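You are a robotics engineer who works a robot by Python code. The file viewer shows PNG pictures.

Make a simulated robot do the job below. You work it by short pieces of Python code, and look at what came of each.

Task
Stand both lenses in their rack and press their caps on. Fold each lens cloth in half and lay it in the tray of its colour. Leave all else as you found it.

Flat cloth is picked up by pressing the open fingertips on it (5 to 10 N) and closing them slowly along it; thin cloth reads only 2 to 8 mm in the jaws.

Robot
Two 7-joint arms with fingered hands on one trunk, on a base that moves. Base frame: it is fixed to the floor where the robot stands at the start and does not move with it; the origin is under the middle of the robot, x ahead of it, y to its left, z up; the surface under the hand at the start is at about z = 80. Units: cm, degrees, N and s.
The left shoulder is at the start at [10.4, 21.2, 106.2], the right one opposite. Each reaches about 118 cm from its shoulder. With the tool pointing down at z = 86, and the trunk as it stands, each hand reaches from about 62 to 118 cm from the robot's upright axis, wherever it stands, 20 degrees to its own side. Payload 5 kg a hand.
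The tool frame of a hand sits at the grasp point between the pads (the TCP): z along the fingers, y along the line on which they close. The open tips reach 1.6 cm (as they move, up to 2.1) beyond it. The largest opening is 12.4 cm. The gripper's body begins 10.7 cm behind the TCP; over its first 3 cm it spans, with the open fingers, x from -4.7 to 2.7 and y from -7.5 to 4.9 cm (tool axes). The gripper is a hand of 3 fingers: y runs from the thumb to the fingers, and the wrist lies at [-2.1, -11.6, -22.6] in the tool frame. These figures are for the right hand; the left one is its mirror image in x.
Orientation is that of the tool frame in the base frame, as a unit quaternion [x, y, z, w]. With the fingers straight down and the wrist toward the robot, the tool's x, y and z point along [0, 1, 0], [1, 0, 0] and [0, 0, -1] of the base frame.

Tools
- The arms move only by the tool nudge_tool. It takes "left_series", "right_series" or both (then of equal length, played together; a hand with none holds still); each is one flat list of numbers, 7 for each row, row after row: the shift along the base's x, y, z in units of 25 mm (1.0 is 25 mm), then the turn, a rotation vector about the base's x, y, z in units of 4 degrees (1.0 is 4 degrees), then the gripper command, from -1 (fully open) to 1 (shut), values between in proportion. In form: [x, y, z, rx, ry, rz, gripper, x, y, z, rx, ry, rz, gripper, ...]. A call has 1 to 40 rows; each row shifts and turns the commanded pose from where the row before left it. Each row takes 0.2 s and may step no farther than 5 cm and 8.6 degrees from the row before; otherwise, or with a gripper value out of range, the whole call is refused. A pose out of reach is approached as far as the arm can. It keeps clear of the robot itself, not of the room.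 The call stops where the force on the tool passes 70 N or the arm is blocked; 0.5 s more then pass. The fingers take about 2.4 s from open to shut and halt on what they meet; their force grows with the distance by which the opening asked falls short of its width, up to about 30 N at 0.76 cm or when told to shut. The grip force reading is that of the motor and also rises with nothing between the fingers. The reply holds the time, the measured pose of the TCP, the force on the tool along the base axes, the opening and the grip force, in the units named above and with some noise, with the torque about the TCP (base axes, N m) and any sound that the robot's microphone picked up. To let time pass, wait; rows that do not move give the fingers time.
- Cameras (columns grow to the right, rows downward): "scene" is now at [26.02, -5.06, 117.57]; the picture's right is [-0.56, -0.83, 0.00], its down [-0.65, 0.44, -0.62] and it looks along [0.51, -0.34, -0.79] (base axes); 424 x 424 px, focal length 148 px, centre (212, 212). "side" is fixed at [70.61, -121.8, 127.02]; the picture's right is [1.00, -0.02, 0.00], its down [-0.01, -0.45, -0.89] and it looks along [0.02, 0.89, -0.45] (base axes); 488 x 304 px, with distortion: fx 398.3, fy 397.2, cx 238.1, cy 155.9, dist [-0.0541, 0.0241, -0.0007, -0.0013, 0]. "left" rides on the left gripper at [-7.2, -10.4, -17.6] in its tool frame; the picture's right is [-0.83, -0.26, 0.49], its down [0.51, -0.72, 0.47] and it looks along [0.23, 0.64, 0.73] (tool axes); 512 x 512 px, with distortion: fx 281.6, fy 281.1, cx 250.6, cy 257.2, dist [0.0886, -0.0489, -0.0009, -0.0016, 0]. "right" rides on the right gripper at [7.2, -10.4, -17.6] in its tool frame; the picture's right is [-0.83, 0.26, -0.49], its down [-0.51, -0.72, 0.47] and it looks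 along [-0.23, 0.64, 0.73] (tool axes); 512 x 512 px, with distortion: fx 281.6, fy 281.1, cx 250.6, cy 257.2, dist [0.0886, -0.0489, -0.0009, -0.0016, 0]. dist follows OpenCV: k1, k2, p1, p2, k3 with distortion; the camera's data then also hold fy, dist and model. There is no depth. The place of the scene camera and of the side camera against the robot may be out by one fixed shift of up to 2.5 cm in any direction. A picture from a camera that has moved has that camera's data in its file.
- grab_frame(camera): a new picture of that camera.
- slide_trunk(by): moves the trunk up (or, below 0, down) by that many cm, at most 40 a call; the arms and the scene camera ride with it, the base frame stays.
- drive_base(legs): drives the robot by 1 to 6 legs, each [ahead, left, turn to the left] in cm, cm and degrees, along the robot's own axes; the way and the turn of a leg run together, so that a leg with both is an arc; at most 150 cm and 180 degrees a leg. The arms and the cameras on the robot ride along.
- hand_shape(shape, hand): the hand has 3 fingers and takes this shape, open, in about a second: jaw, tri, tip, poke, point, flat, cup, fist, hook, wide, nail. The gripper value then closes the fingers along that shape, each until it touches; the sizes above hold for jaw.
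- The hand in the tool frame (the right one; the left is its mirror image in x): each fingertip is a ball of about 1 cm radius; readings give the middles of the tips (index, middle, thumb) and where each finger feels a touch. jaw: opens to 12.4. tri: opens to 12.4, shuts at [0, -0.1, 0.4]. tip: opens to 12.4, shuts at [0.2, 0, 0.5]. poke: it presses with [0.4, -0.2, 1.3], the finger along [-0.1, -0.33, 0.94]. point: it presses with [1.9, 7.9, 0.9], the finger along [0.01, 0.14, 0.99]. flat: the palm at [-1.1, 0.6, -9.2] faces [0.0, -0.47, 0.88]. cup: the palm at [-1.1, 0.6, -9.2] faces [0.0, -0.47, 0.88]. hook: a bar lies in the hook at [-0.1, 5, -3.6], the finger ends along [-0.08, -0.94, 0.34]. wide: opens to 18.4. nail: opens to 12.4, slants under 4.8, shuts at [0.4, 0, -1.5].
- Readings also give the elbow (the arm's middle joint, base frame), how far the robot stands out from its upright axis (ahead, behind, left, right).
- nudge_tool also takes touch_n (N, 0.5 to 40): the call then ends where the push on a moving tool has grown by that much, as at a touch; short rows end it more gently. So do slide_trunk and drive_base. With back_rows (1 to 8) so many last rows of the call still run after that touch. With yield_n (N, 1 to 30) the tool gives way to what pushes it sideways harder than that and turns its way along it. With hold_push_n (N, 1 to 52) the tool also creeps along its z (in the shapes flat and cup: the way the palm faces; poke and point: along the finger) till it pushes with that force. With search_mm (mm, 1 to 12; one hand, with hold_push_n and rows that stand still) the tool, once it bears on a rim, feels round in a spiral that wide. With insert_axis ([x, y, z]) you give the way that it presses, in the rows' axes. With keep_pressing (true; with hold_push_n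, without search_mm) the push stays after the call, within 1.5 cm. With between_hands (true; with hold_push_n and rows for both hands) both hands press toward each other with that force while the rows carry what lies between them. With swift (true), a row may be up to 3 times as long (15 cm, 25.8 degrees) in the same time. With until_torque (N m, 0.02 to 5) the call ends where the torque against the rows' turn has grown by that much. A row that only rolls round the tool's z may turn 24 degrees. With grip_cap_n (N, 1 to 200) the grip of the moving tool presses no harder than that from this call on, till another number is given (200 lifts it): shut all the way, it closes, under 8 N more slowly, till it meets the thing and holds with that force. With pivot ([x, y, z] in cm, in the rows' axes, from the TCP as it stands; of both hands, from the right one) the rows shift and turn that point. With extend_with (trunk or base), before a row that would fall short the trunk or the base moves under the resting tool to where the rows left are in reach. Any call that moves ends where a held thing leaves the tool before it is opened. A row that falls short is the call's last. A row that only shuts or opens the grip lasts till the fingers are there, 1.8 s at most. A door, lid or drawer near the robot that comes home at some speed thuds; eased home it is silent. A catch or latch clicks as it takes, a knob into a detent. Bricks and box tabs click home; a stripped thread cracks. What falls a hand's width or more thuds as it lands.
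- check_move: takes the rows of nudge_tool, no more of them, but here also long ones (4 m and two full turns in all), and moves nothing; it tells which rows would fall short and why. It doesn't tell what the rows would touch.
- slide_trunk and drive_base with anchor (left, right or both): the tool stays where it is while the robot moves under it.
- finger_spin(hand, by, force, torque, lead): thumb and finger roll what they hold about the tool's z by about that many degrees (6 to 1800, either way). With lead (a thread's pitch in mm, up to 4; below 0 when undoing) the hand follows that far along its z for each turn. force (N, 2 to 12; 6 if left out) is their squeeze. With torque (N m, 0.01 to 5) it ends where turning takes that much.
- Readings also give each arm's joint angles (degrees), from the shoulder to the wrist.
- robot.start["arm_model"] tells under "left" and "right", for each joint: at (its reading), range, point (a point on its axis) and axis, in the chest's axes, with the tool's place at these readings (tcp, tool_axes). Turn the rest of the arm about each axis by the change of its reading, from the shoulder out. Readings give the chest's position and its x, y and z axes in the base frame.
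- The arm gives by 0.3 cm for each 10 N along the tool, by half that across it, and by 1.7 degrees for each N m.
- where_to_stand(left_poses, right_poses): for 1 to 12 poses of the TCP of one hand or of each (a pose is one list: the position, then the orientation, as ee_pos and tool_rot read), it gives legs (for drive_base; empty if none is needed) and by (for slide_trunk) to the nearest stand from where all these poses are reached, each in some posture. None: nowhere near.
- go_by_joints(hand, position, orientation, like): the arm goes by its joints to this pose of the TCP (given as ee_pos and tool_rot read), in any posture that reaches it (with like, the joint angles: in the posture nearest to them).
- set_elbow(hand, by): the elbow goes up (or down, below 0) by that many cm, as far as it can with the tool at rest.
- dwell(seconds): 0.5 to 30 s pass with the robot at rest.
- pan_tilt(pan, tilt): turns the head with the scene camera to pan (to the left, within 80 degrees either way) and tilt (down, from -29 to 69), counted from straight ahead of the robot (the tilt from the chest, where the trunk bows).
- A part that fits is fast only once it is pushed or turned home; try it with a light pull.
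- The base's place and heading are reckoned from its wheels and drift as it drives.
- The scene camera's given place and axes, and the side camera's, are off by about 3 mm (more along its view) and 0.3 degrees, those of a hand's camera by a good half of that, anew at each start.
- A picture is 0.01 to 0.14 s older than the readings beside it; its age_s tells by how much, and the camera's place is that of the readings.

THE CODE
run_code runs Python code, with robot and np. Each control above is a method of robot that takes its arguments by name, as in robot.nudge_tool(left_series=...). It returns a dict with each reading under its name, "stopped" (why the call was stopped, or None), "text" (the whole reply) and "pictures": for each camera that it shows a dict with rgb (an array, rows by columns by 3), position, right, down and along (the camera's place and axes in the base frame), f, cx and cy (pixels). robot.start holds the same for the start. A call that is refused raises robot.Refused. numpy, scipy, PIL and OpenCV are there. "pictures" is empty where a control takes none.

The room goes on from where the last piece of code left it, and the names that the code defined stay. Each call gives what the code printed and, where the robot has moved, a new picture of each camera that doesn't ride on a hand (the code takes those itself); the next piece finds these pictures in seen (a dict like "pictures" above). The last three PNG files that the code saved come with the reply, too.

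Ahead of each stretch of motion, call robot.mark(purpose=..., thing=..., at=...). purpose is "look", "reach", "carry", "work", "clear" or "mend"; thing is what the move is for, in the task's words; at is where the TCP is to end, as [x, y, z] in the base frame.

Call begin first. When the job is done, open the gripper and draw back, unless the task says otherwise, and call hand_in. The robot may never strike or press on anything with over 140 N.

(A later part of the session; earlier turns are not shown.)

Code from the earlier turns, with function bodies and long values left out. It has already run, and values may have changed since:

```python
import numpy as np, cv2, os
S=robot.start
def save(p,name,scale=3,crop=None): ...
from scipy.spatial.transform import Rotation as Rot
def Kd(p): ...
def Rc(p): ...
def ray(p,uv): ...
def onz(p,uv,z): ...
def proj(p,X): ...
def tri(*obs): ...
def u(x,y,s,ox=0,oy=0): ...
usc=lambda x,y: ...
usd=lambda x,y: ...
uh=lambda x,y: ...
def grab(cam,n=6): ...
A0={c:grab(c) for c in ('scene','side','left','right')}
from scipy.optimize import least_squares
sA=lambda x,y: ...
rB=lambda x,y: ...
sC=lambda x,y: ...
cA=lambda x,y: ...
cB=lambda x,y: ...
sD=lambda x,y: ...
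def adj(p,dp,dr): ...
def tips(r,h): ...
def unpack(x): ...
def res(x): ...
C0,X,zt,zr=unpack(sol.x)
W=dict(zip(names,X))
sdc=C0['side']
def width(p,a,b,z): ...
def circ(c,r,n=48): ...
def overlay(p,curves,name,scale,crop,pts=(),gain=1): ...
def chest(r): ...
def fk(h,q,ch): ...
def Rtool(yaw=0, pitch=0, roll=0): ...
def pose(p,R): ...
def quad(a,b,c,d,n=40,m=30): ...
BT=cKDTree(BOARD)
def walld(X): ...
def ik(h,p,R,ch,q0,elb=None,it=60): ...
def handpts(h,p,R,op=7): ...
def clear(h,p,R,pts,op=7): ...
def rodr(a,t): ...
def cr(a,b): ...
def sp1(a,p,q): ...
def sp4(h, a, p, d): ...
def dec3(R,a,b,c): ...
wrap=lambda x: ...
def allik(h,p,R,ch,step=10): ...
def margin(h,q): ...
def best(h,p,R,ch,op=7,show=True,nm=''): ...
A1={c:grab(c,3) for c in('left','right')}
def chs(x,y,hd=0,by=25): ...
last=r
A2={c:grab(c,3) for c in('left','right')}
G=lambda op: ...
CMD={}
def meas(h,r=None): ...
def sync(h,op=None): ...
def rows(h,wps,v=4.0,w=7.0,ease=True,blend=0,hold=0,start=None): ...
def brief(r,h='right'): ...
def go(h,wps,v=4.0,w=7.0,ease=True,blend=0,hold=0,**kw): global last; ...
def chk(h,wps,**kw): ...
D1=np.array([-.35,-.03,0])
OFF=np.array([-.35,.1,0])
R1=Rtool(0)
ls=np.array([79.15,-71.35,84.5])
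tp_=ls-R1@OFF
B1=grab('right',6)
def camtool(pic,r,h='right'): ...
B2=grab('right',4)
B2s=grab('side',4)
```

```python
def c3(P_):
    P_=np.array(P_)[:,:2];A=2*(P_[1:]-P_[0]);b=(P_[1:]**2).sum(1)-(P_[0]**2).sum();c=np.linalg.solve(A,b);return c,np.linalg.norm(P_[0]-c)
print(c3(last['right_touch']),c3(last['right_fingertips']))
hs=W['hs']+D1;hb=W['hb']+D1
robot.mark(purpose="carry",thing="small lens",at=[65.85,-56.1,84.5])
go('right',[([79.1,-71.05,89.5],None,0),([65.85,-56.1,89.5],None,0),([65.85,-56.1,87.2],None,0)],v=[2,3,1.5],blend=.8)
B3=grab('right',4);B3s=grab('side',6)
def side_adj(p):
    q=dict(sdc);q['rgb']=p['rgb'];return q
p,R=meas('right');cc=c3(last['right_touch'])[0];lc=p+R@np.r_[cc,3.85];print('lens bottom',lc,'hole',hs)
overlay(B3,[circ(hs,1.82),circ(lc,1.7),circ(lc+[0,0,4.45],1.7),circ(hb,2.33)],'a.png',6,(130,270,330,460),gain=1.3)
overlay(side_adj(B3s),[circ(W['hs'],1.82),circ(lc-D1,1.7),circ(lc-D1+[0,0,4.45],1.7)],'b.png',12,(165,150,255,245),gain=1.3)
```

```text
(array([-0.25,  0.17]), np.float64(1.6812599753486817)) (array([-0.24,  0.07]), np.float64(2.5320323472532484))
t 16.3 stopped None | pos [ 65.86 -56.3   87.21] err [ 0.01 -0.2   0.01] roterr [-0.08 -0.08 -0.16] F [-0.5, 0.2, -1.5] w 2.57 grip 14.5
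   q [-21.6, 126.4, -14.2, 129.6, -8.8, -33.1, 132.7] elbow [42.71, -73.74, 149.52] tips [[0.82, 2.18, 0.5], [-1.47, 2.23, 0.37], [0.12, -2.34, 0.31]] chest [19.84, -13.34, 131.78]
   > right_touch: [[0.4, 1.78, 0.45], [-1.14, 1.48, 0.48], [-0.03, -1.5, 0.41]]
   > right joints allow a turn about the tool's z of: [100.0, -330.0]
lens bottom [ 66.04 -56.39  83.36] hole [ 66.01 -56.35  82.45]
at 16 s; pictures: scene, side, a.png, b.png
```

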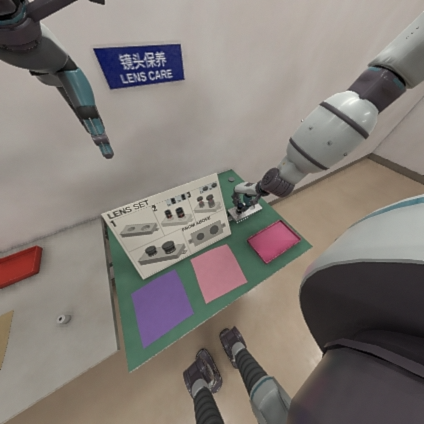

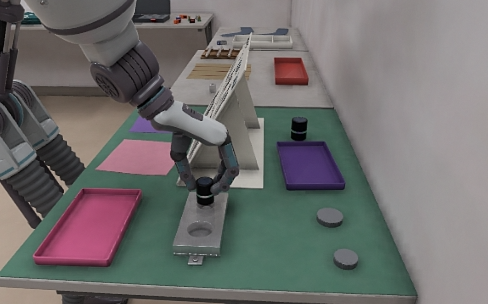

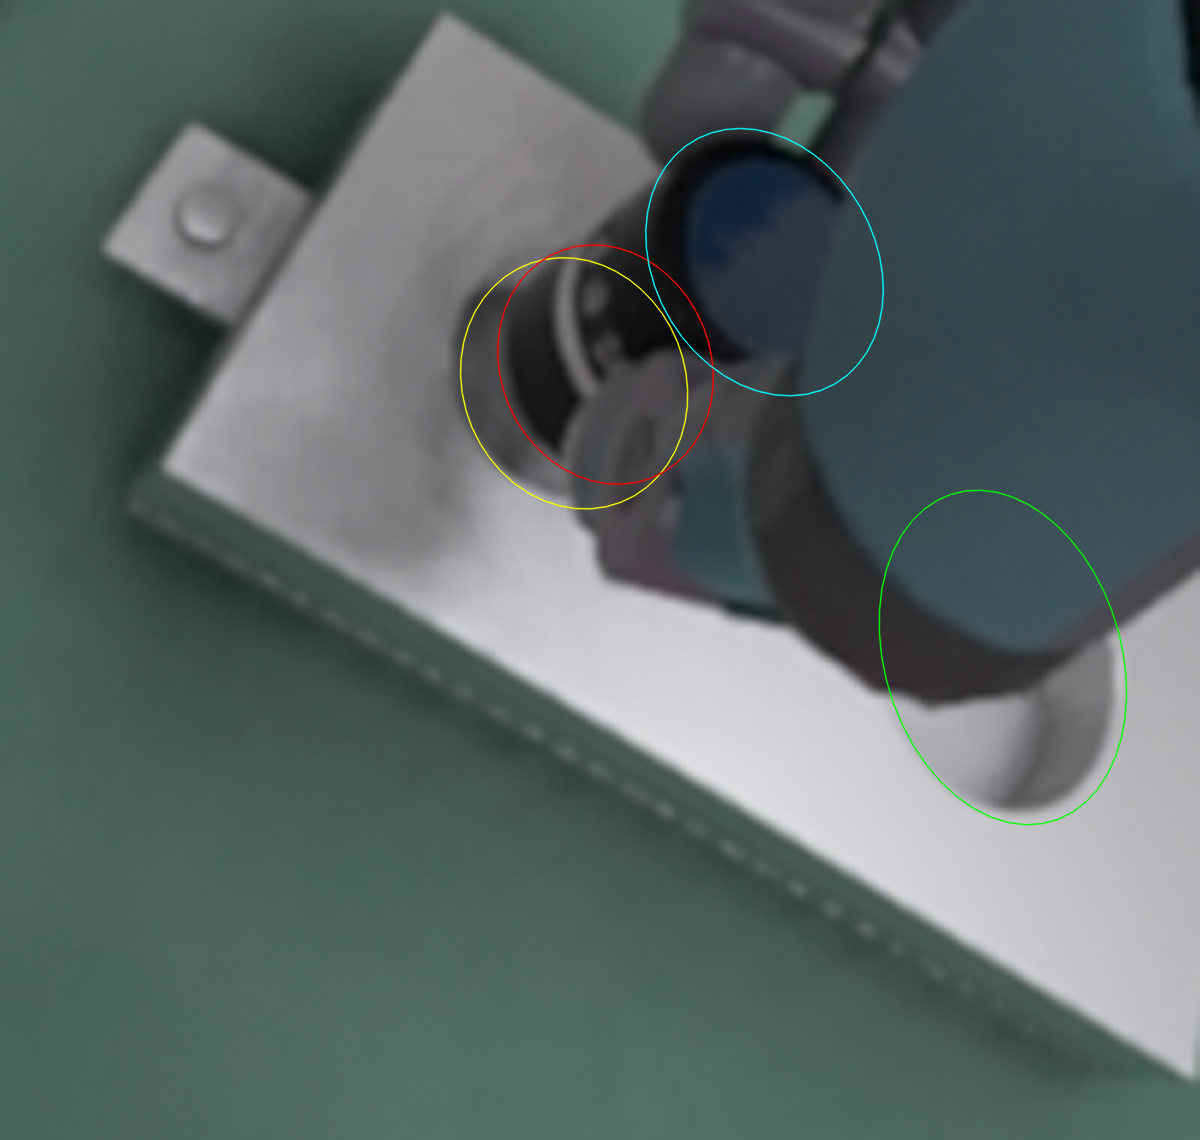

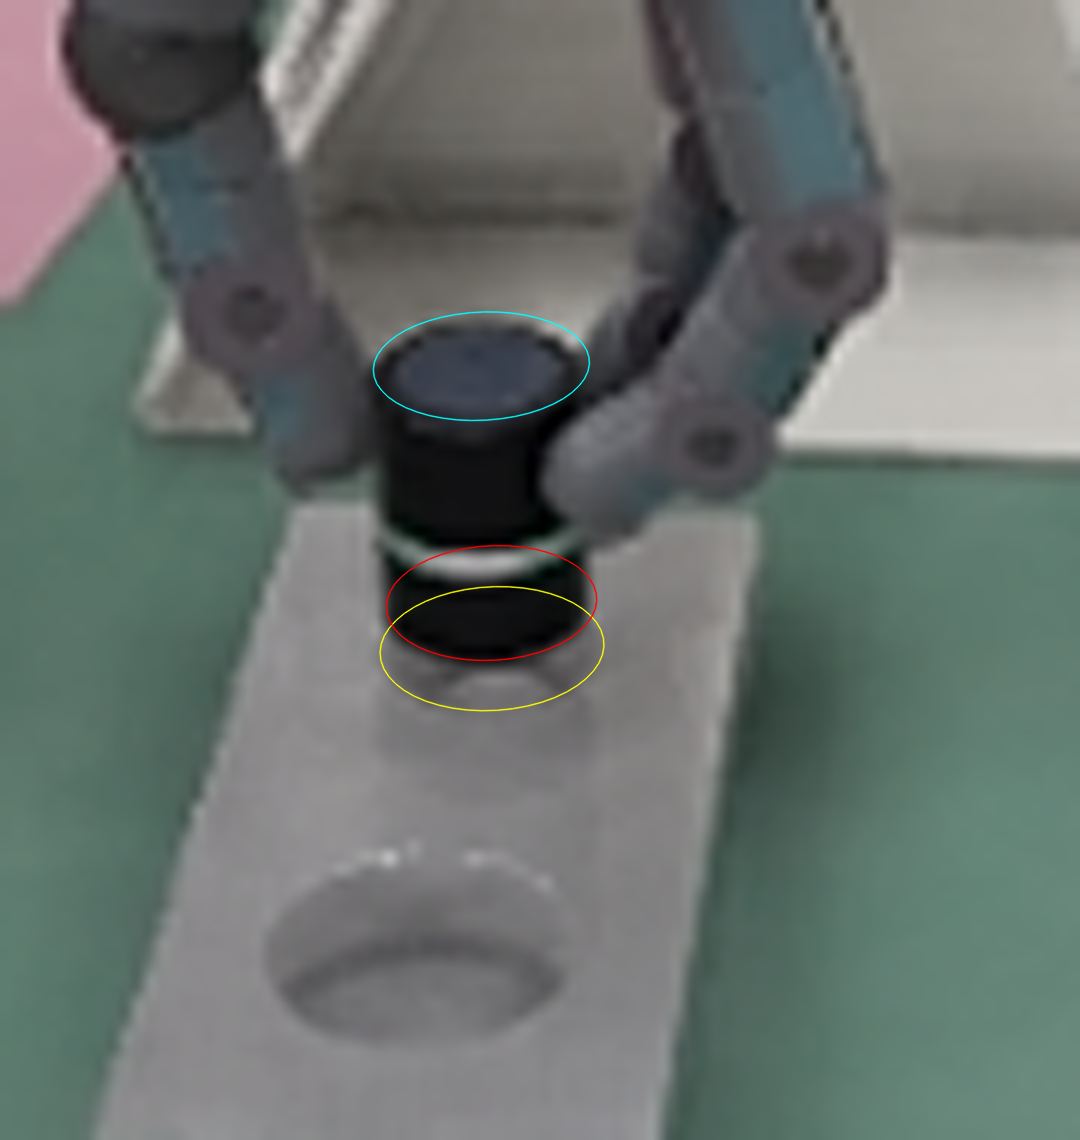

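```python
from scipy.ndimage import map_coordinates,gaussian_filter
def fitcirc(p,c,r,arcs=((0,360),),fixr=True,win=2.5,sign=0,ch=None,it=3,show=True):
    im=p['rgb'].astype(float);g=gaussian_filter(np.sqrt(im.mean(2) if ch is None else im[...,ch]),.5);c=np.array(c,float)
    a=np.radians(np.concatenate([np.arange(x,y,3.) for x,y in arcs]));E=np.c_[np.cos(a),np.sin(a),0*a]
    for k in range(it):
        U=proj(p,c+r*E);T=proj(p,c+r*np.c_[np.cos(a+.01),np.sin(a+.01),0*a])-U;N=np.c_[T[:,1],-T[:,0]];N/=np.linalg.norm(N,axis=1)[:,None]
        N*=np.sign(((U-proj(p,c))*N).sum(1))[:,None]
        s=np.arange(-win,win+.01,.1);Q=U[:,None]+s[None,:,None]*N[:,None]
        v=map_coordinates(g,[Q[...,1],Q[...,0]],order=3);d=np.gradient(v,axis=1);d=np.abs(d) if sign==0 else sign*d
        j=d.argmax(1);ok=(j>0)&(j<len(s)-1);Z=U+s[j][:,None]*N
        f=lambda x:((proj(p,np.r_[x[:2],c[2]]+(r if fixr else x[2])*E)-Z)*N).sum(1)[ok]
        so=least_squares(f,np.r_[c[:2],r],loss='soft_l1',f_scale=.3);c=np.r_[so.x[:2],c[2]];r=r if fixr else so.x[2]
    if show:print('  fit',c,round(r,3),'n',ok.sum(),'rms',round(float(np.sqrt(np.mean(so.fun**2))),2))
    return c,r
q6=lambda x,y:u(x,y,6,130,270)
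d=[onz(B3,q6(*uv),82.45)-W[n] for n,uv in[('rk1',(163,468)),('rk2',(446,12)),('rk4',(1193,1080))]];print(np.array(d))
print('holes in the start pictures');
for cam in(C0['right'],sdc):
    fitcirc(cam,W['hs'],1.8,fixr=False,sign=1);fitcirc(cam,W['hb'],2.3,fixr=False,sign=1)
print('lens before, top');fitcirc(B1,ls,1.7,arcs=((-120,60),),fixr=False,sign=1)
print('lens now');fitcirc(B3,lc,1.67,arcs=((85,150),),sign=1);fitcirc(B3,lc+[0,0,4.45],1.67,arcs=((-10,50),),sign=1)
print('glass');fitcirc(B1,ls,1.35,fixr=False,sign=-1,ch=2);fitcirc(B3,lc+[0,0,4.45],1.35,arcs=((-20,150),),fixr=False,sign=-1,ch=2);fitcirc(side_adj(B3s),lc-D1+[0,0,4.45],1.35,fixr=False,sign=-1,ch=2)
print('hole now');fitcirc(B3,hs,1.8,arcs=((75,170),),sign=1)
```

```text
[[-0.35  0.12  0.01]
 [-0.33  0.13 -0.  ]
 [-0.34  0.31  0.01]]
holes in the start pictures
  fit [ 66.4  -56.32  82.45] 1.764 n 120 rms 0.09
  fit [ 65.76 -64.28  82.44] 2.279 n 120 rms 0.09
  fit [ 66.37 -56.38  82.45] 1.777 n 120 rms 0.09
  fit [ 65.75 -64.36  82.44] 2.291 n 120 rms 0.11
lens before, top
  fit [ 79.06 -71.38  84.5 ] 1.64 n 60 rms 0.08
lens now
  fit [ 66.1  -56.5   83.36] 1.67 n 22 rms 0.12
  fit [ 65.94 -56.44  87.81] 1.67 n 20 rms 0.16
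glass
  fit [ 79.14 -71.43  84.5 ] 1.343 n 120 rms 0.17
  fit [ 66.09 -56.53  87.81] 1.321 n 57 rms 0.13
  fit [ 66.37 -56.85  87.81] 1.334 n 120 rms 0.75
hole now
  fit [ 66.09 -56.16  82.45] 1.8 n 32 rms 0.1
at 16 s; pictures: none, as the robot has not moved
```

```python
go('right',[([65.84,-55.83,86.8],None,0),([65.84,-55.83,83.9],None,0)],v=[.4,.35],ease=False,touch_n=4)
B4s=grab('side',4);save(B4s,'b.png',10,(165,150,255,245))
```

```text
t 17.8 stopped stopped in row 5 (right hand): the force on the tool changed by as much as was asked; the commanded pose now lies on the row's line, as far along as the tool got | pos [ 65.8  -55.85  86.25] err [-0.04 -0.02  2.35] roterr [-0.08 -0.08 -0.16] F [1.0, 0.2, -0.3] w 2.64 grip 13.7
   q [-23.7, 125.5, -12.5, 129.4, -8.5, -34.2, 131.8] elbow [42.59, -73.79, 148.47] tips [[0.82, 2.18, 0.5], [-1.59, 2.2, 0.46], [0.01, -2.26, 0.27]] chest [19.8, -13.31, 131.78]
   > right_touch: [[0.45, 1.68, 0.54], [-1.2, 1.54, 0.35], [-0.07, -1.48, 0.31]]
   > right joints allow a turn about the tool's z of: [100.0, -330.0]
   > stopped in row 5 (right hand): the force on the tool changed by as much as was asked; the commanded pose now lies on the row's line, as far along as the tool got
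at 18 s; pictures: scene, side, b.png
```

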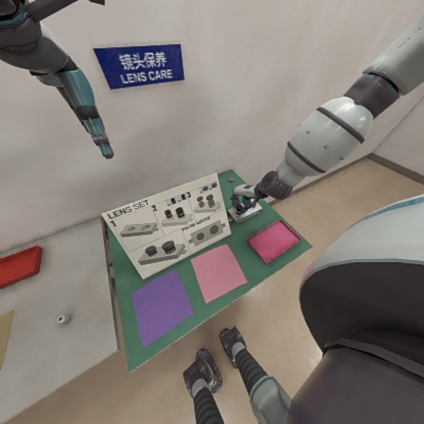

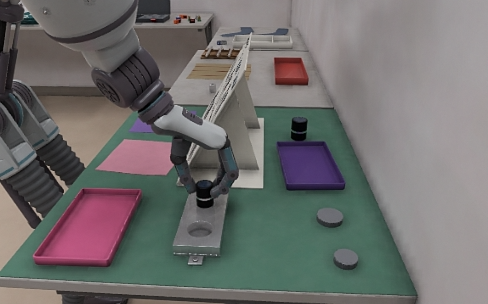

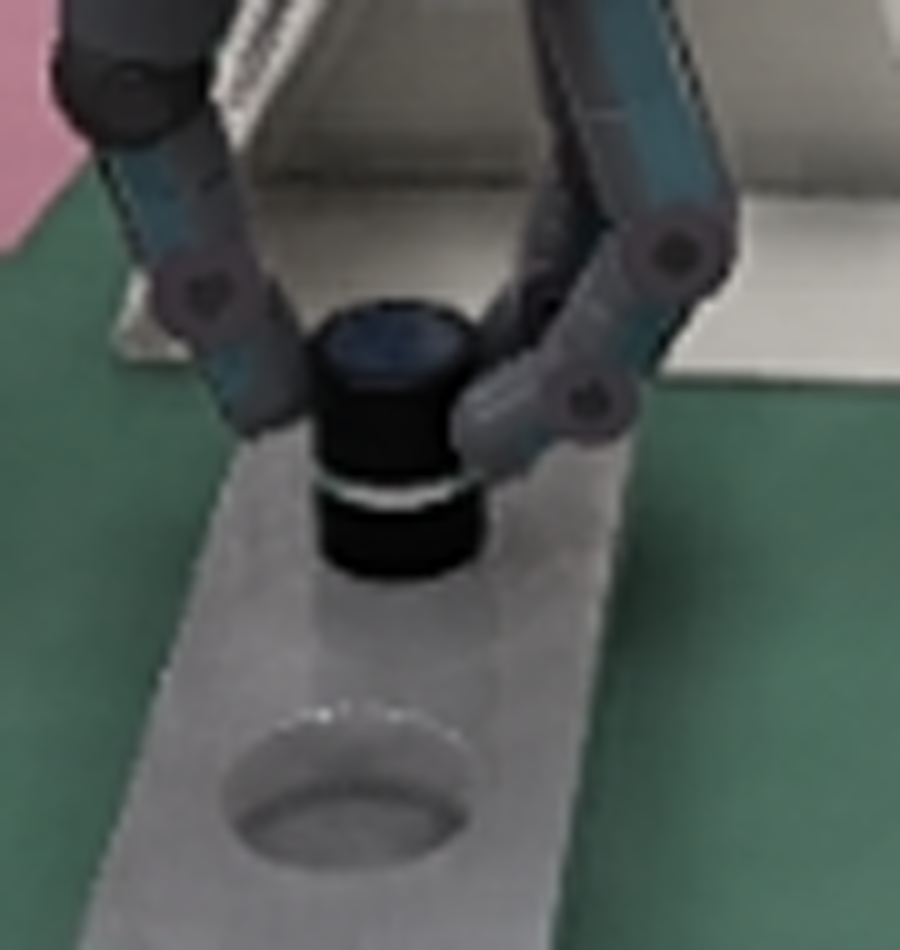

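```python
B4=grab('right',4);B4s=side_adj(grab('side',10))
p,R=meas('right');lc=p+R@np.r_[-.25,.17,3.8];print(lc)
c1,_=fitcirc(B4s,[66.3,-56.35,82.45],1.65,arcs=((185,355),),sign=1)
fitcirc(B4s,[66.3,-56.35,82.45],1.65,arcs=((185,355),),sign=1,fixr=False)
c2,_=fitcirc(B4,lc+[0,0,4.45],1.35,arcs=((-20,150),),fixr=False,sign=-1,ch=2)
c3_,_=fitcirc(B4,lc,1.65,arcs=((85,150),),sign=1)
c4,_=fitcirc(B4,hb,2.28,arcs=((190,280),),sign=1)
overlay(B4,[circ([66.06,-56.17,82.45],1.77),circ(c3_,1.65)],'a.png',10,(150,270,270,380),gain=1.6)
overlay(B4s,[circ([66.37,-56.38,82.45],1.777),circ(c1,1.65)],'b.png',22,(185,175,225,215),gain=1.6)
```

```text
[ 65.97 -56.11  82.45]
  fit [ 66.2  -56.08  82.45] 1.65 n 57 rms 0.1
  fit [ 66.2  -56.15  82.45] 1.604 n 57 rms 0.06
  fit [ 66.   -56.14  86.9 ] 1.351 n 57 rms 0.11
  fit [ 66.06 -56.1   82.45] 1.65 n 22 rms 0.16
  fit [ 65.47 -64.24  82.44] 2.28 n 30 rms 0.07
at 18 s; pictures: a.png, b.png
```

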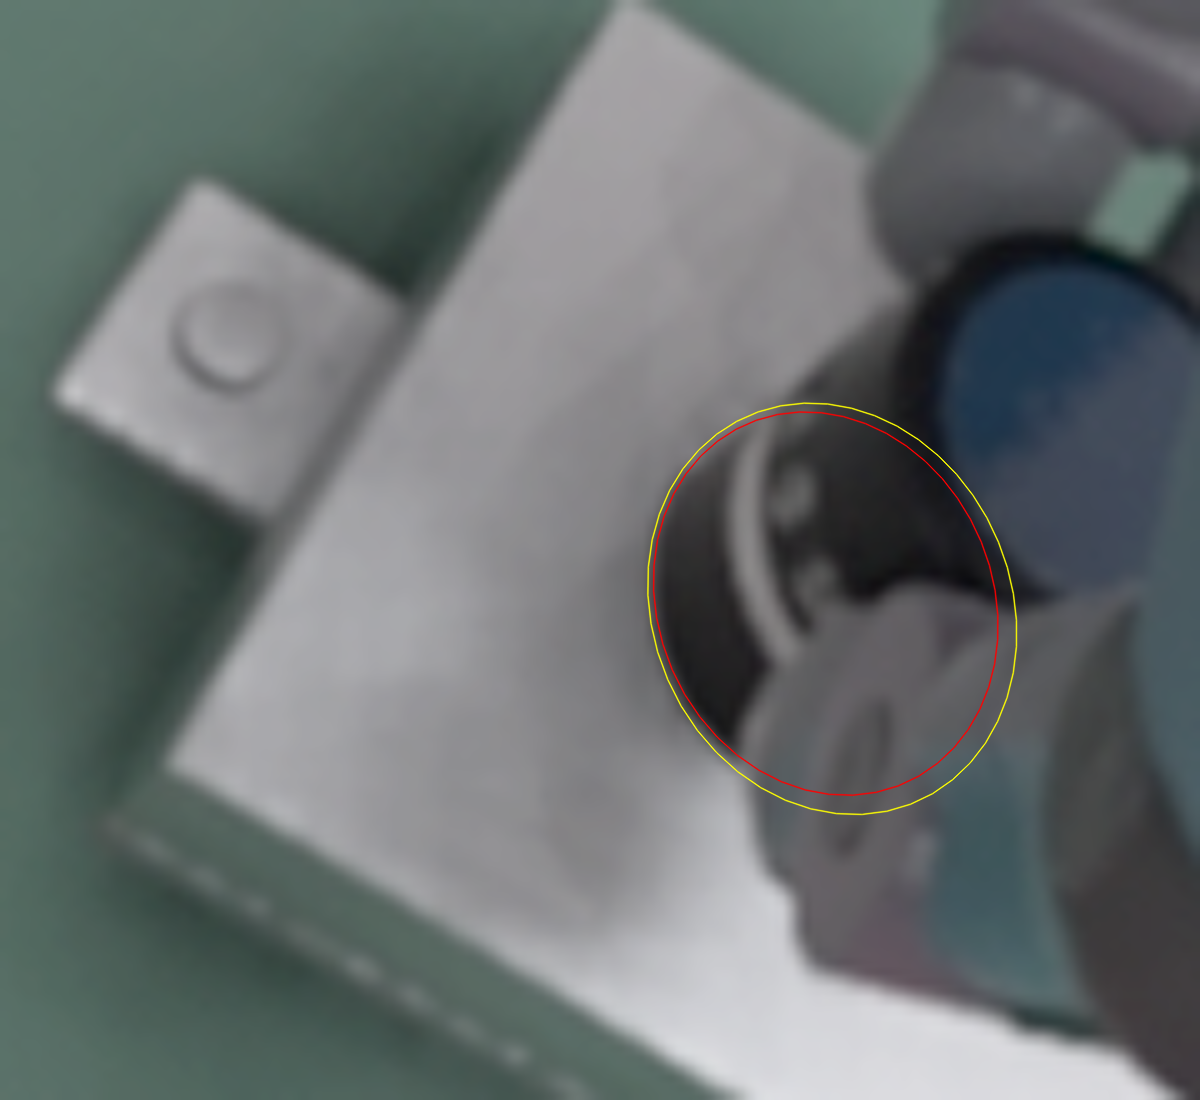

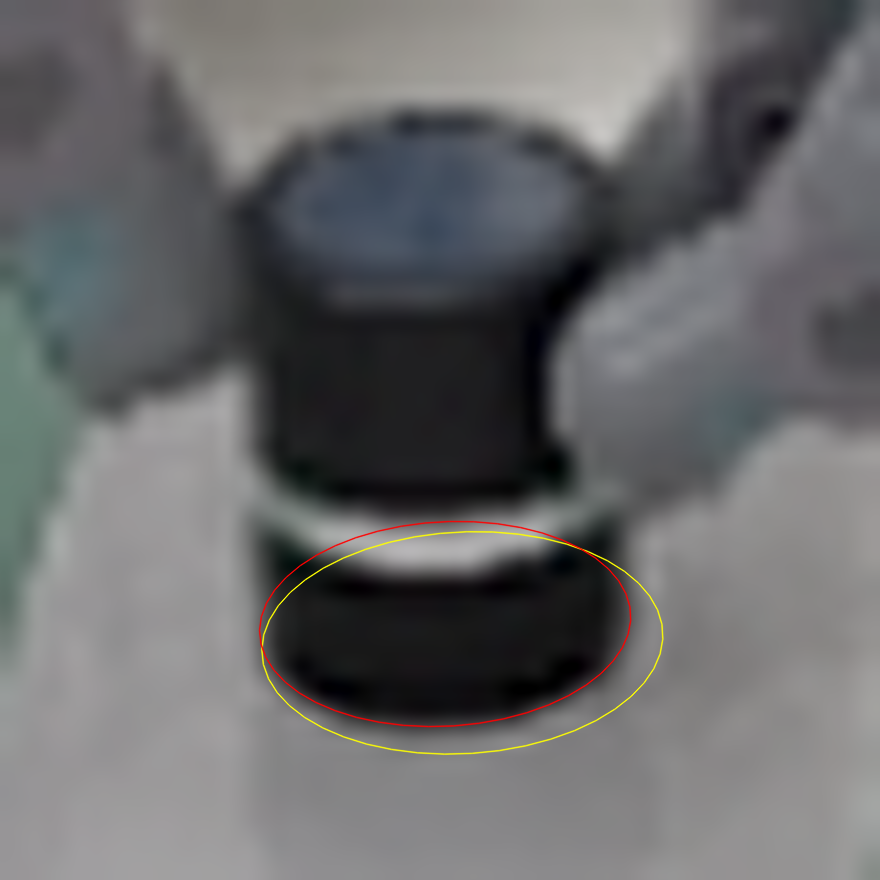

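```python
p=CMD['right'][0].copy()
go('right',[(p+[.12,-.18,.08],None,0),(p+[.12,-.18,-2.4],None,0)],v=[.2,.3],ease=False,touch_n=4)
B4s=grab('side',4);save(B4s,'b.png',10,(165,150,255,245))
```

```text
t 20.3 stopped stopped in row 10 (right hand): the force on the tool changed by as much as was asked; the commanded pose now lies on the row's line, as far along as the tool got | pos [ 65.9  -55.98  84.62] err [-0.02  0.05  0.77] roterr [ 0.08  0.08 -0.  ] F [-0.4, 0.8, -0.6] w 2.72 grip 13.8
   q [-26.8, 124.0, -10.2, 127.9, -8.6, -34.6, 130.7] elbow [42.95, -74.31, 146.68] tips [[0.82, 2.18, 0.5], [-1.61, 2.08, 0.35], [0.06, -2.43, 0.29]] chest [19.86, -13.35, 131.77]
   > right_touch: [[0.48, 1.55, 0.44], [-1.22, 1.5, 0.39], [-0.15, -1.68, 0.24]]
   > right joints allow a turn about the tool's z of: [100.0, -330.0]
   > stopped in row 10 (right hand): the force on the tool changed by as much as was asked; the commanded pose now lies on the row's line, as far along as the tool got
at 20 s; pictures: scene, side, b.png
```

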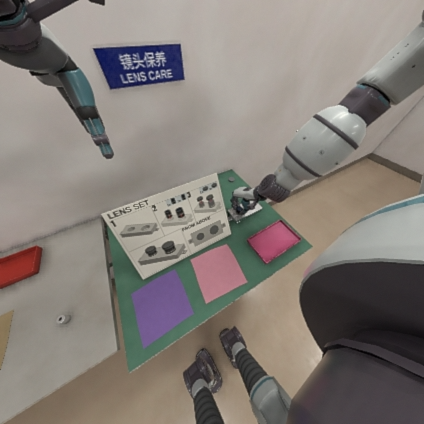

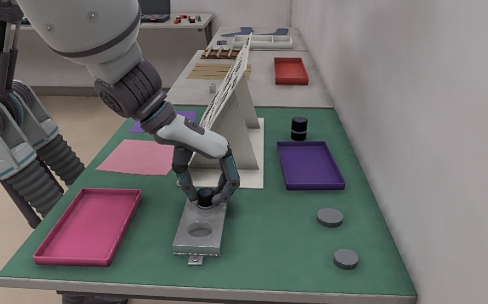

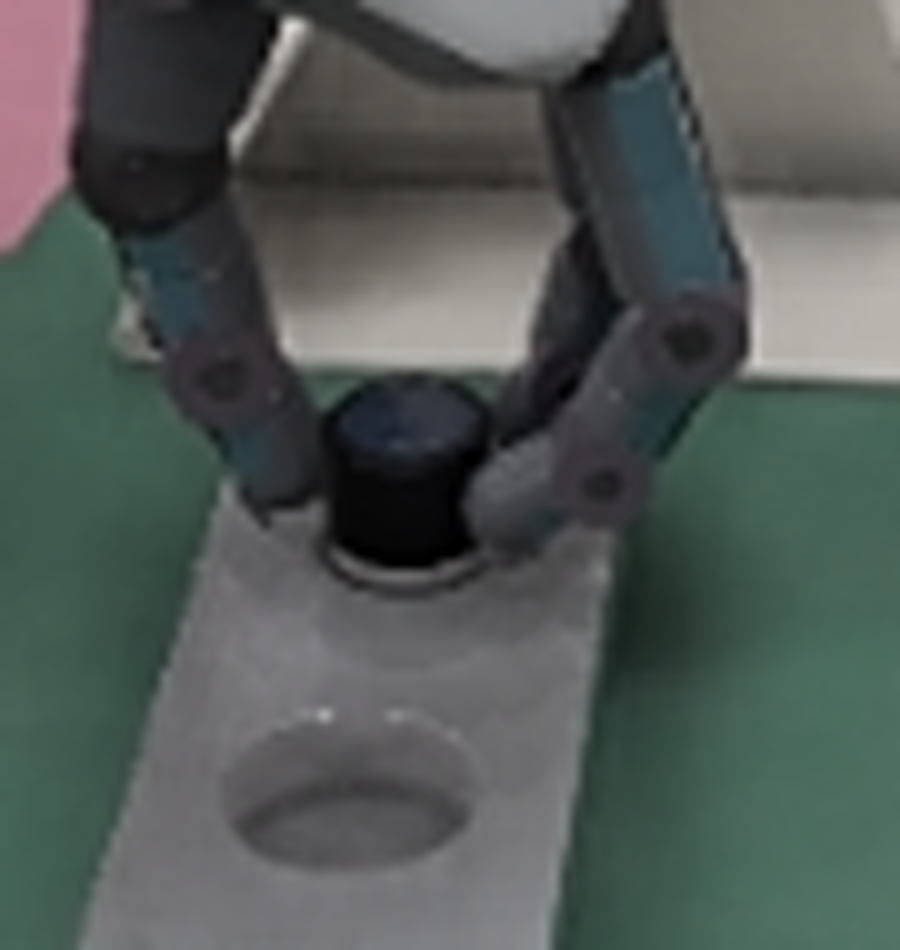

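```python
q2=[-32.3,121.1,-2.4,99.8,-10.2,-9.4,131.2];ch=chest(last)
p,R,pts,axs=fk('right',q2,ch);print(p,pts[5],pts[3],axs[5])
def ring(c,ax,r):
    ax=ax/np.linalg.norm(ax);e1=cr(ax,np.array([0,0,1.]));e1/=np.linalg.norm(e1);e2=cr(ax,e1);a=np.linspace(0,2*np.pi,40)[:,None];return c+r*(np.cos(a)*e1+np.sin(a)*e2)
fa=pts[3]-pts[5];fa/=np.linalg.norm(fa)
cur=[ring(pts[5]-D1+fa*s,fa,r) for s,r in[(6,4.5),(10,5),(14,6.5),(19,7.5),(24,7.5)]]+[ring(pts[5]-D1+axs[5]*s,axs[5],4.3) for s in(-5.5,5.5)]
overlay(side_adj(B2s),cur,'a.png',4,(0,0,350,280),gain=1.2)
```

```text
[ 79.09 -71.02  83.82] [ 67.5  -73.18 106.37] [ 43.26 -75.6  143.37] [0.6  0.66 0.45]
at 20 s; pictures: a.png
```

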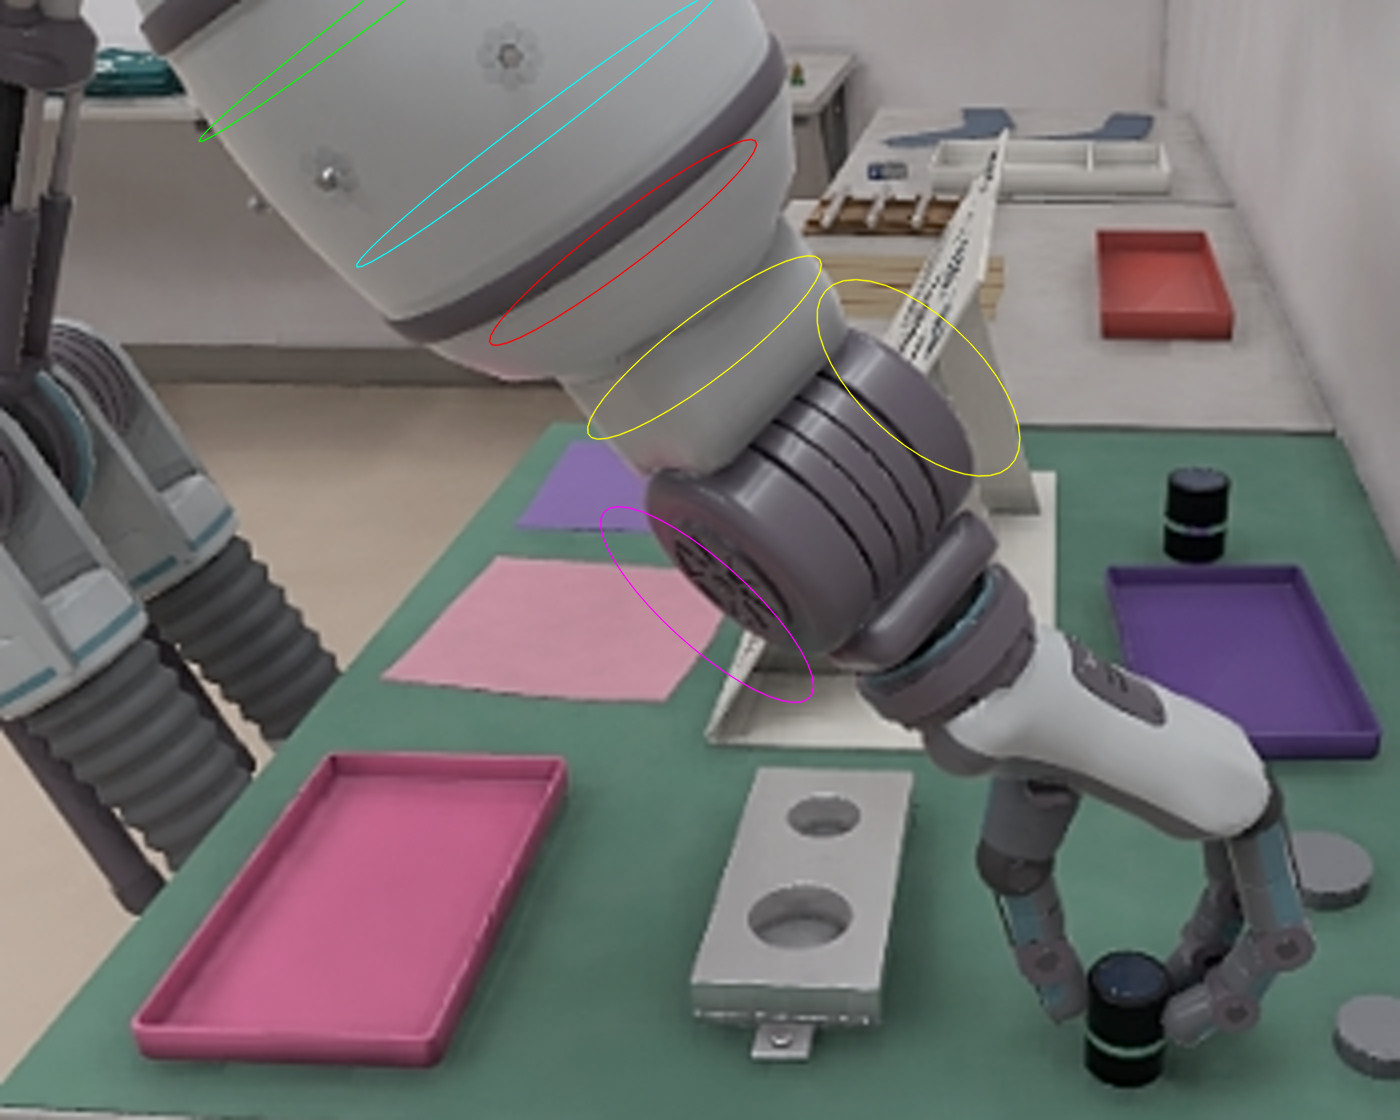

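```python
def clear(h,p,R,pts,op=7,D=None):
    D=D1 if D is None else D
    H,r=handpts(h,np.array(p),R,op);H=H-D
    s=np.linspace(0,44,23);F=pts[5]+(pts[3]-pts[5])/44.3*s[:,None]-D;rf=np.interp(s,[0,5,10,15,25,32,44],[5.5,4.7,7.3,7.9,7.9,6.5,7]);U=np.linspace(pts[3],pts[1],12)-D
    dh=(BT.query(H)[0]-r).min();df=min((BT.query(F)[0]-rf).min(),(BT.query(U)[0]-7).min())
    return float(round(dh,1)),float(round(df,1)),float(round(min((walld(H)-r).min(),(walld(F)-rf).min()),1))
lbp=np.array([89.95,-19.9,84.8])
for yw,ro in[(90,0),(100,0),(90,-8),(90,8)]:
    R=Rtool(yw,0,ro);print(yw,ro,'wrist',lbp+R@[-2.1,-11.6,-22.6])
    for q,pts in allik('right',lbp,R,ch):
        if abs(q[4])<90 and pts[3][2]>115: print('   ',np.round(q),np.round(pts[3]),clear('right',lbp,R,pts))
p0=CMD['right'][0]
way=[(p0+[0,0,6],None,6),([84,-62,95],Rtool(60),7),([89,-52,95],Rtool(90),7),([89.7,-20,92],Rtool(90),7)]
chk('right',way)
```

```text
90 0 wrist [ 92.05 -31.5  107.4 ]
    [ 121.   23. -143.   82.   -8.   31.   86.] [ 66. -51. 137.] (5.7, 6.1, 5.2)
    [ 117.   28. -134.   82.  -26.   33.   98.] [ 65. -55. 134.] (5.7, 5.2, 5.2)
    [ 111.   32. -123.   82.  -41.   37.  108.] [ 64. -57. 130.] (5.7, 3.9, 5.2)
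    [ 105.   34. -112.   82.  -54.   42.  115.] [ 63. -59. 126.] (5.7, 2.4, 5.2)
    [  97.   36. -100.   82.  -65.   48.  120.] [ 61. -60. 122.] (5.7, 0.4, 5.2)
    [ 89.  37. -87.  82. -74.  54. 123.] [ 60. -60. 117.] (5.7, -1.9, 5.2)
100 0 wrist [ 94.03 -30.96 107.4 ]
    [ 121.   21. -144.   78.   -8.   39.   78.] [ 67. -50. 137.] (7.5, 7.0, 3.3)
    [ 116.   26. -134.   78.  -23.   41.   88.] [ 66. -53. 134.] (7.5, 6.1, 3.3)
    [ 111.   29. -123.   78.  -36.   44.   96.] [ 65. -55. 130.] (7.5, 4.9, 3.3)
    [ 105.   32. -112.   78.  -48.   49.  103.] [ 64. -57. 126.] (7.5, 3.2, 3.3)
    [  98.   34. -100.   78.  -59.   54.  108.] [ 62. -58. 122.] (7.5, 1.2, 3.3)
    [ 91.  34. -88.  78. -69.  60. 111.] [ 61. -59. 118.] (7.5, -1.2, 3.3)
90 -8 wrist [ 88.88 -31.5  107.47]
    [ 123.   25. -143.   88.  -10.   21.   82.] [ 65. -53. 138.] (4.2, 4.6, 8.3)
    [ 118.   30. -134.   88.  -33.   24.  100.] [ 64. -56. 135.] (4.2, 3.8, 8.3)
    [ 112.   34. -123.   88.  -51.   29.  112.] [ 63. -59. 130.] (4.2, 2.6, 8.3)
    [ 104.   37. -111.   88.  -64.   35.  119.] [ 61. -61. 126.] (4.2, 1.1, 8.3)
    [ 96.  39. -99.  88. -74.  41. 124.] [ 60. -62. 121.] (4.2, -0.7, 8.3)
    [ 87.  39. -86.  88. -83.  48. 126.] [ 58. -62. 116.] (4.2, -2.8, 8.3)
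90 8 wrist [ 95.17 -31.5  106.89]
    [ 119.   21. -143.   75.   -6.   42.   90.] [ 67. -49. 136.] (7.7, 7.1, 2.1)
    [ 115.   25. -133.   75.  -21.   43.   99.] [ 66. -52. 133.] (7.7, 6.2, 2.1)
    [ 110.   29. -123.   75.  -34.   46.  107.] [ 65. -55. 129.] (7.7, 4.9, 2.1)
    [ 104.   31. -112.   75.  -46.   50.  113.] [ 64. -57. 126.] (7.7, 3.2, 2.1)
    [  97.   33. -100.   75.  -57.   55.  118.] [ 63. -58. 122.] (7.7, 1.1, 2.1)
    [ 91.  33. -88.  75. -67.  61. 122.] [ 61. -58. 117.] (7.7, -1.2, 2.1)
27 rows: every row is in reach
right fingertips at the last pose, as now bent (base frame): [[89.0, -17.7, 91.3], [91.4, -17.8, 91.4], [89.8, -22.3, 91.5]]
at 20 s; pictures: scene, side
```

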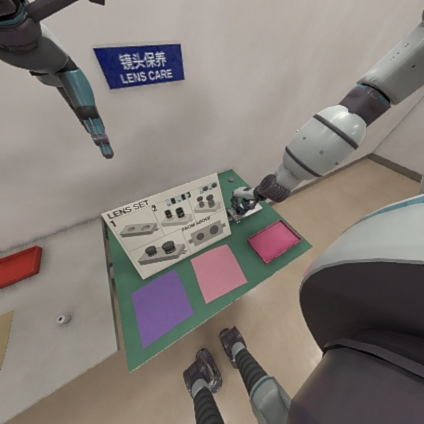

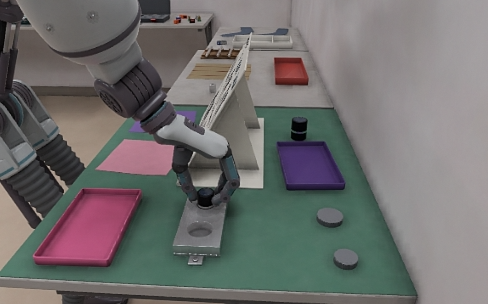

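```python
def near(h,p,R,ch,qref,step=4):
    sol=allik(h,p,R,ch,step);return min(sol,key=lambda s:np.linalg.norm(s[0]-qref))
def simj(h,qa,qb,ch,op=7,n=11):
    for t in np.linspace(0,1,n):
        q=qa+(qb-qa)*t;p,R,pts,_=fk(h,q,ch);print('   ',np.round(p,1),'tilt',round(np.degrees(np.arccos(-R[2,2]))),'elb',np.round(pts[3]),clear(h,p,R,pts,op))
qn=np.array(last['right_joint angles'])
pa=np.array([66,-59,93.]);qa,_=near('right',pa,R1,ch,qn)
for pb,yw in[([88,-56,96],90),([89,-45,97],90),([89.7,-24,95],90)]:
    qb,pts=near('right',pb,Rtool(yw),ch,[120,50,-132,80,-25,40,95]);print(pb,np.round(qa),np.round(qb));simj('right',qa,qb,ch)
```

```text
[88, -56, 96] [ -8. 129. -23. 131.  -7. -26. 132.] [ 125.   56. -132.   76.  -32.   63.   83.]
    [ 66. -59.  93.] tilt 0 elb [ 38. -73. 155.] (9.7, 20.1, 27.4)
    [ 66.1 -65.6  94.1] tilt 3 elb [ 30. -76. 153.] (16.7, 25.4, 26.9)
    [ 65.5 -69.3  93. ] tilt 7 elb [ 25. -79. 149.] (20.9, 29.6, 27.3)
    [ 65.4 -70.1  90.4] tilt 12 elb [ 21. -81. 143.] (21.8, 31.5, 27.2)
    [ 66.6 -68.3  87.3] tilt 16 elb [ 21. -82. 136.] (20.1, 30.8, 26.1)
    [ 68.9 -64.5  84.6] tilt 20 elb [ 23. -82. 131.] (17.1, 28.2, 24.0)
    [ 72.1 -60.   83.1] tilt 22 elb [ 28. -82. 127.] (14.2, 24.6, 21.3)
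    [ 75.8 -55.9  83.2] tilt 21 elb [ 34. -81. 125.] (11.8, 21.2, 18.5)
    [ 79.7 -53.5  85.1] tilt 17 elb [ 40. -79. 126.] (10.6, 18.8, 15.1)
    [ 83.8 -53.4  89.1] tilt 10 elb [ 46. -76. 130.] (11.4, 17.4, 10.2)
    [ 88. -56.  96.] tilt 0 elb [ 50. -73. 136.] (12.7, 20.7, 4.3)
[89, -45, 97] [ -8. 129. -23. 131.  -7. -26. 132.] [ 128.   50. -135.   83.  -30.   54.   90.]
    [ 66. -59.  93.] tilt 0 elb [ 38. -73. 155.] (9.7, 20.1, 27.4)
    [ 65.8 -64.9  93.8] tilt 4 elb [ 30. -77. 153.] (16.3, 25.3, 27.3)
    [ 65.2 -67.6  92.4] tilt 9 elb [ 24. -80. 147.] (19.5, 28.6, 27.7)
    [ 65.6 -66.9  89.6] tilt 15 elb [ 21. -81. 141.] (18.9, 29.2, 27.3)
    [ 67.4 -63.3  86.5] tilt 21 elb [ 22. -82. 134.] (16.1, 27.0, 25.7)
    [ 70.3 -57.8  84.3] tilt 25 elb [ 25. -82. 128.] (12.5, 22.6, 23.1)
    [ 73.7 -51.7  83.5] tilt 27 elb [ 30. -81. 125.] (8.9, 17.5, 20.3)
    [ 77.3 -46.3  84.3] tilt 26 elb [ 37. -79. 124.] (4.2, 13.0, 17.6)
    [ 80.9 -42.9  86.5] tilt 21 elb [ 44. -77. 126.] (5.2, 10.1, 14.4)
    [ 84.8 -42.4  90.4] tilt 12 elb [ 50. -73. 132.] (5.0, 10.2, 9.5)
    [ 89. -45.  97.] tilt 0 elb [ 54. -69. 139.] (11.1, 15.9, 4.2)
[89.7, -24, 95] [ -8. 129. -23. 131.  -7. -26. 132.] [ 126.   34. -134.   88.  -28.   39.  102.]
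    [ 66. -59.  93.] tilt 0 elb [ 38. -73. 155.] (9.7, 20.1, 27.4)
    [ 65.7 -64.1  93. ] tilt 6 elb [ 30. -77. 151.] (15.9, 24.8, 27.6)
    [ 65.5 -65.2  90.7] tilt 13 elb [ 24. -80. 145.] (17.7, 26.8, 27.8)
    [ 66.6 -62.3  87.2] tilt 20 elb [ 22. -82. 137.] (14.8, 25.3, 26.8)
    [ 69.3 -56.   84.1] tilt 28 elb [ 24. -82. 129.] (9.7, 20.4, 24.4)
    [ 72.9 -47.6  82.5] tilt 33 elb [ 29. -81. 123.] (5.4, 13.4, 21.3)
    [ 76.3 -38.5  82.7] tilt 35 elb [ 36. -79. 120.] (0.9, 5.8, 18.5)
    [ 79.3 -30.4  84.2] tilt 33 elb [ 45. -75. 120.] (-1.7, 0.9, 16.3)
    [ 81.9 -24.8  86.5] tilt 26 elb [ 53. -71. 124.] (-1.6, -3.5, 14.0)
    [ 85.2 -22.6  89.7] tilt 15 elb [ 59. -65. 131.] (0.1, 2.3, 9.7)
    [ 89.7 -24.   95. ] tilt 0 elb [ 62. -59. 140.] (6.8, 12.1, 5.1)
at 20 s; pictures: none, as the robot has not moved
```

```python
chk('right',way+[(lbp,None,7)])
for dx,dy,dh in[(0,0,0),(0,6,0),(0,10,0),(3,10,0),(3,14,0),(0,0,10),(0,0,15),(0,0,20),(0,5,15)]:
    c=chs(16.63+dx,-13.35+dy,dh);out=[]
    for p_,yw in[(lbp,90),([89.5,-44,82],90)]:
        R=Rtool(yw);so=[(clear('right',p_,R,pts)[1],margin('right',q),q,pts) for q,pts in allik('right',p_,R,c,3) if q[1]>90 and abs(q[4])<90 and pts[3][2]>115]
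        if so:
            so.sort(key=lambda s:s[0]);b=max(so,key=lambda s:s[1]);out.append(f"clear {so[0][0]}..{so[-1][0]} bestmargin {b[1]:.0f} at clear {b[0]} q {np.round(b[2])}")
        else: out.append('none')
    print(dx,dy,dh,out)
```

```text
29 rows: right hand would fall short: row 28, 29 (row 28: joint 1, 2 at its end (1 is at the shoulder); short by 2.9 cm and 0.0 degrees; another posture of the arm reaches the last pose; with extend_with the robot looks for a place from which the rows are in reach)
right fingertips at the last pose, as now bent (base frame): [[89.3, -17.7, 84.1], [91.7, -17.8, 84.2], [90.1, -22.3, 84.3]]
0 0 0 ['none', 'clear 7.5..7.7 bestmargin 5 at clear 7.7 q [-60. 142.  31.  74.  -6.  45.  69.]']
0 6 0 ['clear 4.4..4.4 bestmargin 1 at clear 4.4 q [-65. 146.  49.  82. -31.  37.  97.]', 'clear 6.2..6.6 bestmargin 6 at clear 6.5 q [-60. 141.  26.  70.  -1.  50.  62.]']
0 10 0 ['clear 3.9..5.0 bestmargin 2 at clear 4.3 q [-64. 144.  47.  81. -27.  39.  92.]', 'clear 5.2..5.8 bestmargin 6 at clear 5.6 q [-60. 140.  24.  66.   1.  54.  59.]']
3 10 0 ['clear 4.4..5.9 bestmargin 4 at clear 5.2 q [-61. 143.  43.  87. -25.  35.  92.]', 'clear 6.0..6.8 bestmargin 9 at clear 6.5 q [-57. 138.  22.  72.   0.  50.  58.]']
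3 14 0 ['clear 4.0..6.1 bestmargin 6 at clear 5.1 q [-59. 141.  40.  86. -21.  37.  86.]', 'clear 5.0..6.1 bestmargin 8 at clear 5.7 q [-57. 139.  17.  68.   6.  54.  53.]']
0 0 10 ['clear 5.3..7.1 bestmargin 6 at clear 6.3 q [-59. 141.  39.  88. -22.  29.  96.]', 'clear 8.1..8.5 bestmargin 13 at clear 8.5 q [-53. 132.  19.  80.   2.  42.  61.]']
0 0 15 ['clear 5.4..8.1 bestmargin 10 at clear 6.8 q [-56. 135.  35.  92. -20.  27.  94.]', 'clear 8.2..8.8 bestmargin 18 at clear 8.8 q [-48. 129.   9.  83.   9.  41.  55.]']
0 0 20 ['clear 5.5..8.7 bestmargin 15 at clear 7.6 q [-50. 132.  26.  94. -10.  24.  86.]', 'clear 8.3..9.1 bestmargin 23 at clear 9.0 q [-43. 123.   5.  85.   8.  40.  55.]']
0 5 15 ['clear 4.8..8.1 bestmargin 13 at clear 6.7 q [-53. 132.  31.  91. -16.  29.  87.]', 'clear 7.1..8.0 bestmargin 18 at clear 7.9 q [-48. 127.   7.  79.  10.  46.  52.]']
at 20 s; pictures: scene, side
```

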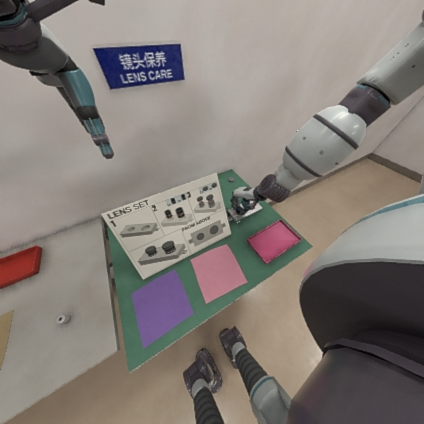

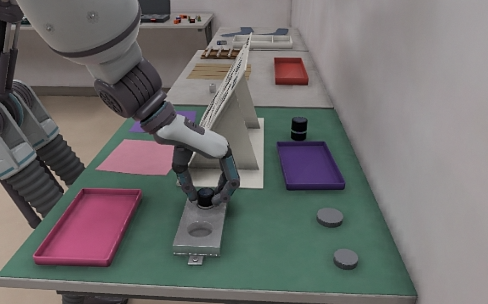

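```python
p0=CMD['right'][0].copy()
robot.mark(purpose="clear",thing="small lens",at=[69,-59,93])
go('right',[(None,None,5.2)],ease=False)
go('right',[(p0+[0,0,4],None,5.6),([69,-59,93],Rtool(15),6.5)],v=[2,3],blend=.7)
robot.mark(purpose="reach",thing="large lens",at=[89.7,-20,84.8])
r=robot.drive_base(legs=[[0,0,16]],anchor='right');last=r;brief(r);print(r['robot x, y, heading'],r['left_ee_pos']);sync('right');sync('left')
B5=grab('right',4);save(B5,'a.png',2)
```

```text
t 22.6 stopped None | pos [ 65.9  -55.97  84.63] err [0.   0.01 0.01] roterr [0. 0. 0.] F [-0.7, 1.2, -0.2] w 5.21 grip 0.1
   q [-26.8, 124.0, -10.2, 127.8, -8.6, -34.5, 130.7] elbow [42.95, -74.31, 146.68] tips [[0.9, 3.6, 0.47], [-1.68, 3.56, 0.38], [-0.03, -3.65, 0.38]] chest [19.85, -13.34, 131.78]
   > left_mean force: [0.03, -0.05, -0.12]
   > right_mean force: [-0.06, 0.1, 0.05]
   > right joints allow a turn about the tool's z of: [100.0, -330.0]
t 24.5 stopped None | pos [ 68.99 -59.16  92.67] err [-0.01 -0.16 -0.33] roterr [ 0.02 -0.16  0.27] F [-0.5, 0.0, 0.3] w 6.4 grip 0.1
   q [-7.7, 124.9, -20.1, 123.9, -16.1, -12.0, 125.8] elbow [36.88, -74.57, 152.83] tips [[0.94, 4.14, 0.53], [-1.67, 4.15, 0.43], [-0.12, -4.26, 0.3]] chest [19.96, -13.29, 131.6]
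   > right joints allow a turn about the tool's z of: [140.0, -360.0]
t 27.6 stopped None | pos [ 69.24 -58.83  92.78] err [ 0.24  0.17 -0.22] roterr [ 0.09 -0.07  0.94] F [0.4, -0.2, 0.2] w 6.4 grip 0.1
   q [27.6, 121.3, -62.9, 127.3, -27.0, -11.7, 130.8] elbow [37.93, -73.0, 153.41] tips [[0.94, 4.14, 0.53], [-1.67, 4.15, 0.43], [-0.12, -4.26, 0.3]] chest [19.71, -12.51, 131.99]
[16.41, -13.0, 16.2] [75.15, 0.94, 127.45]
at 28 s; pictures: scene, side, a.png
```

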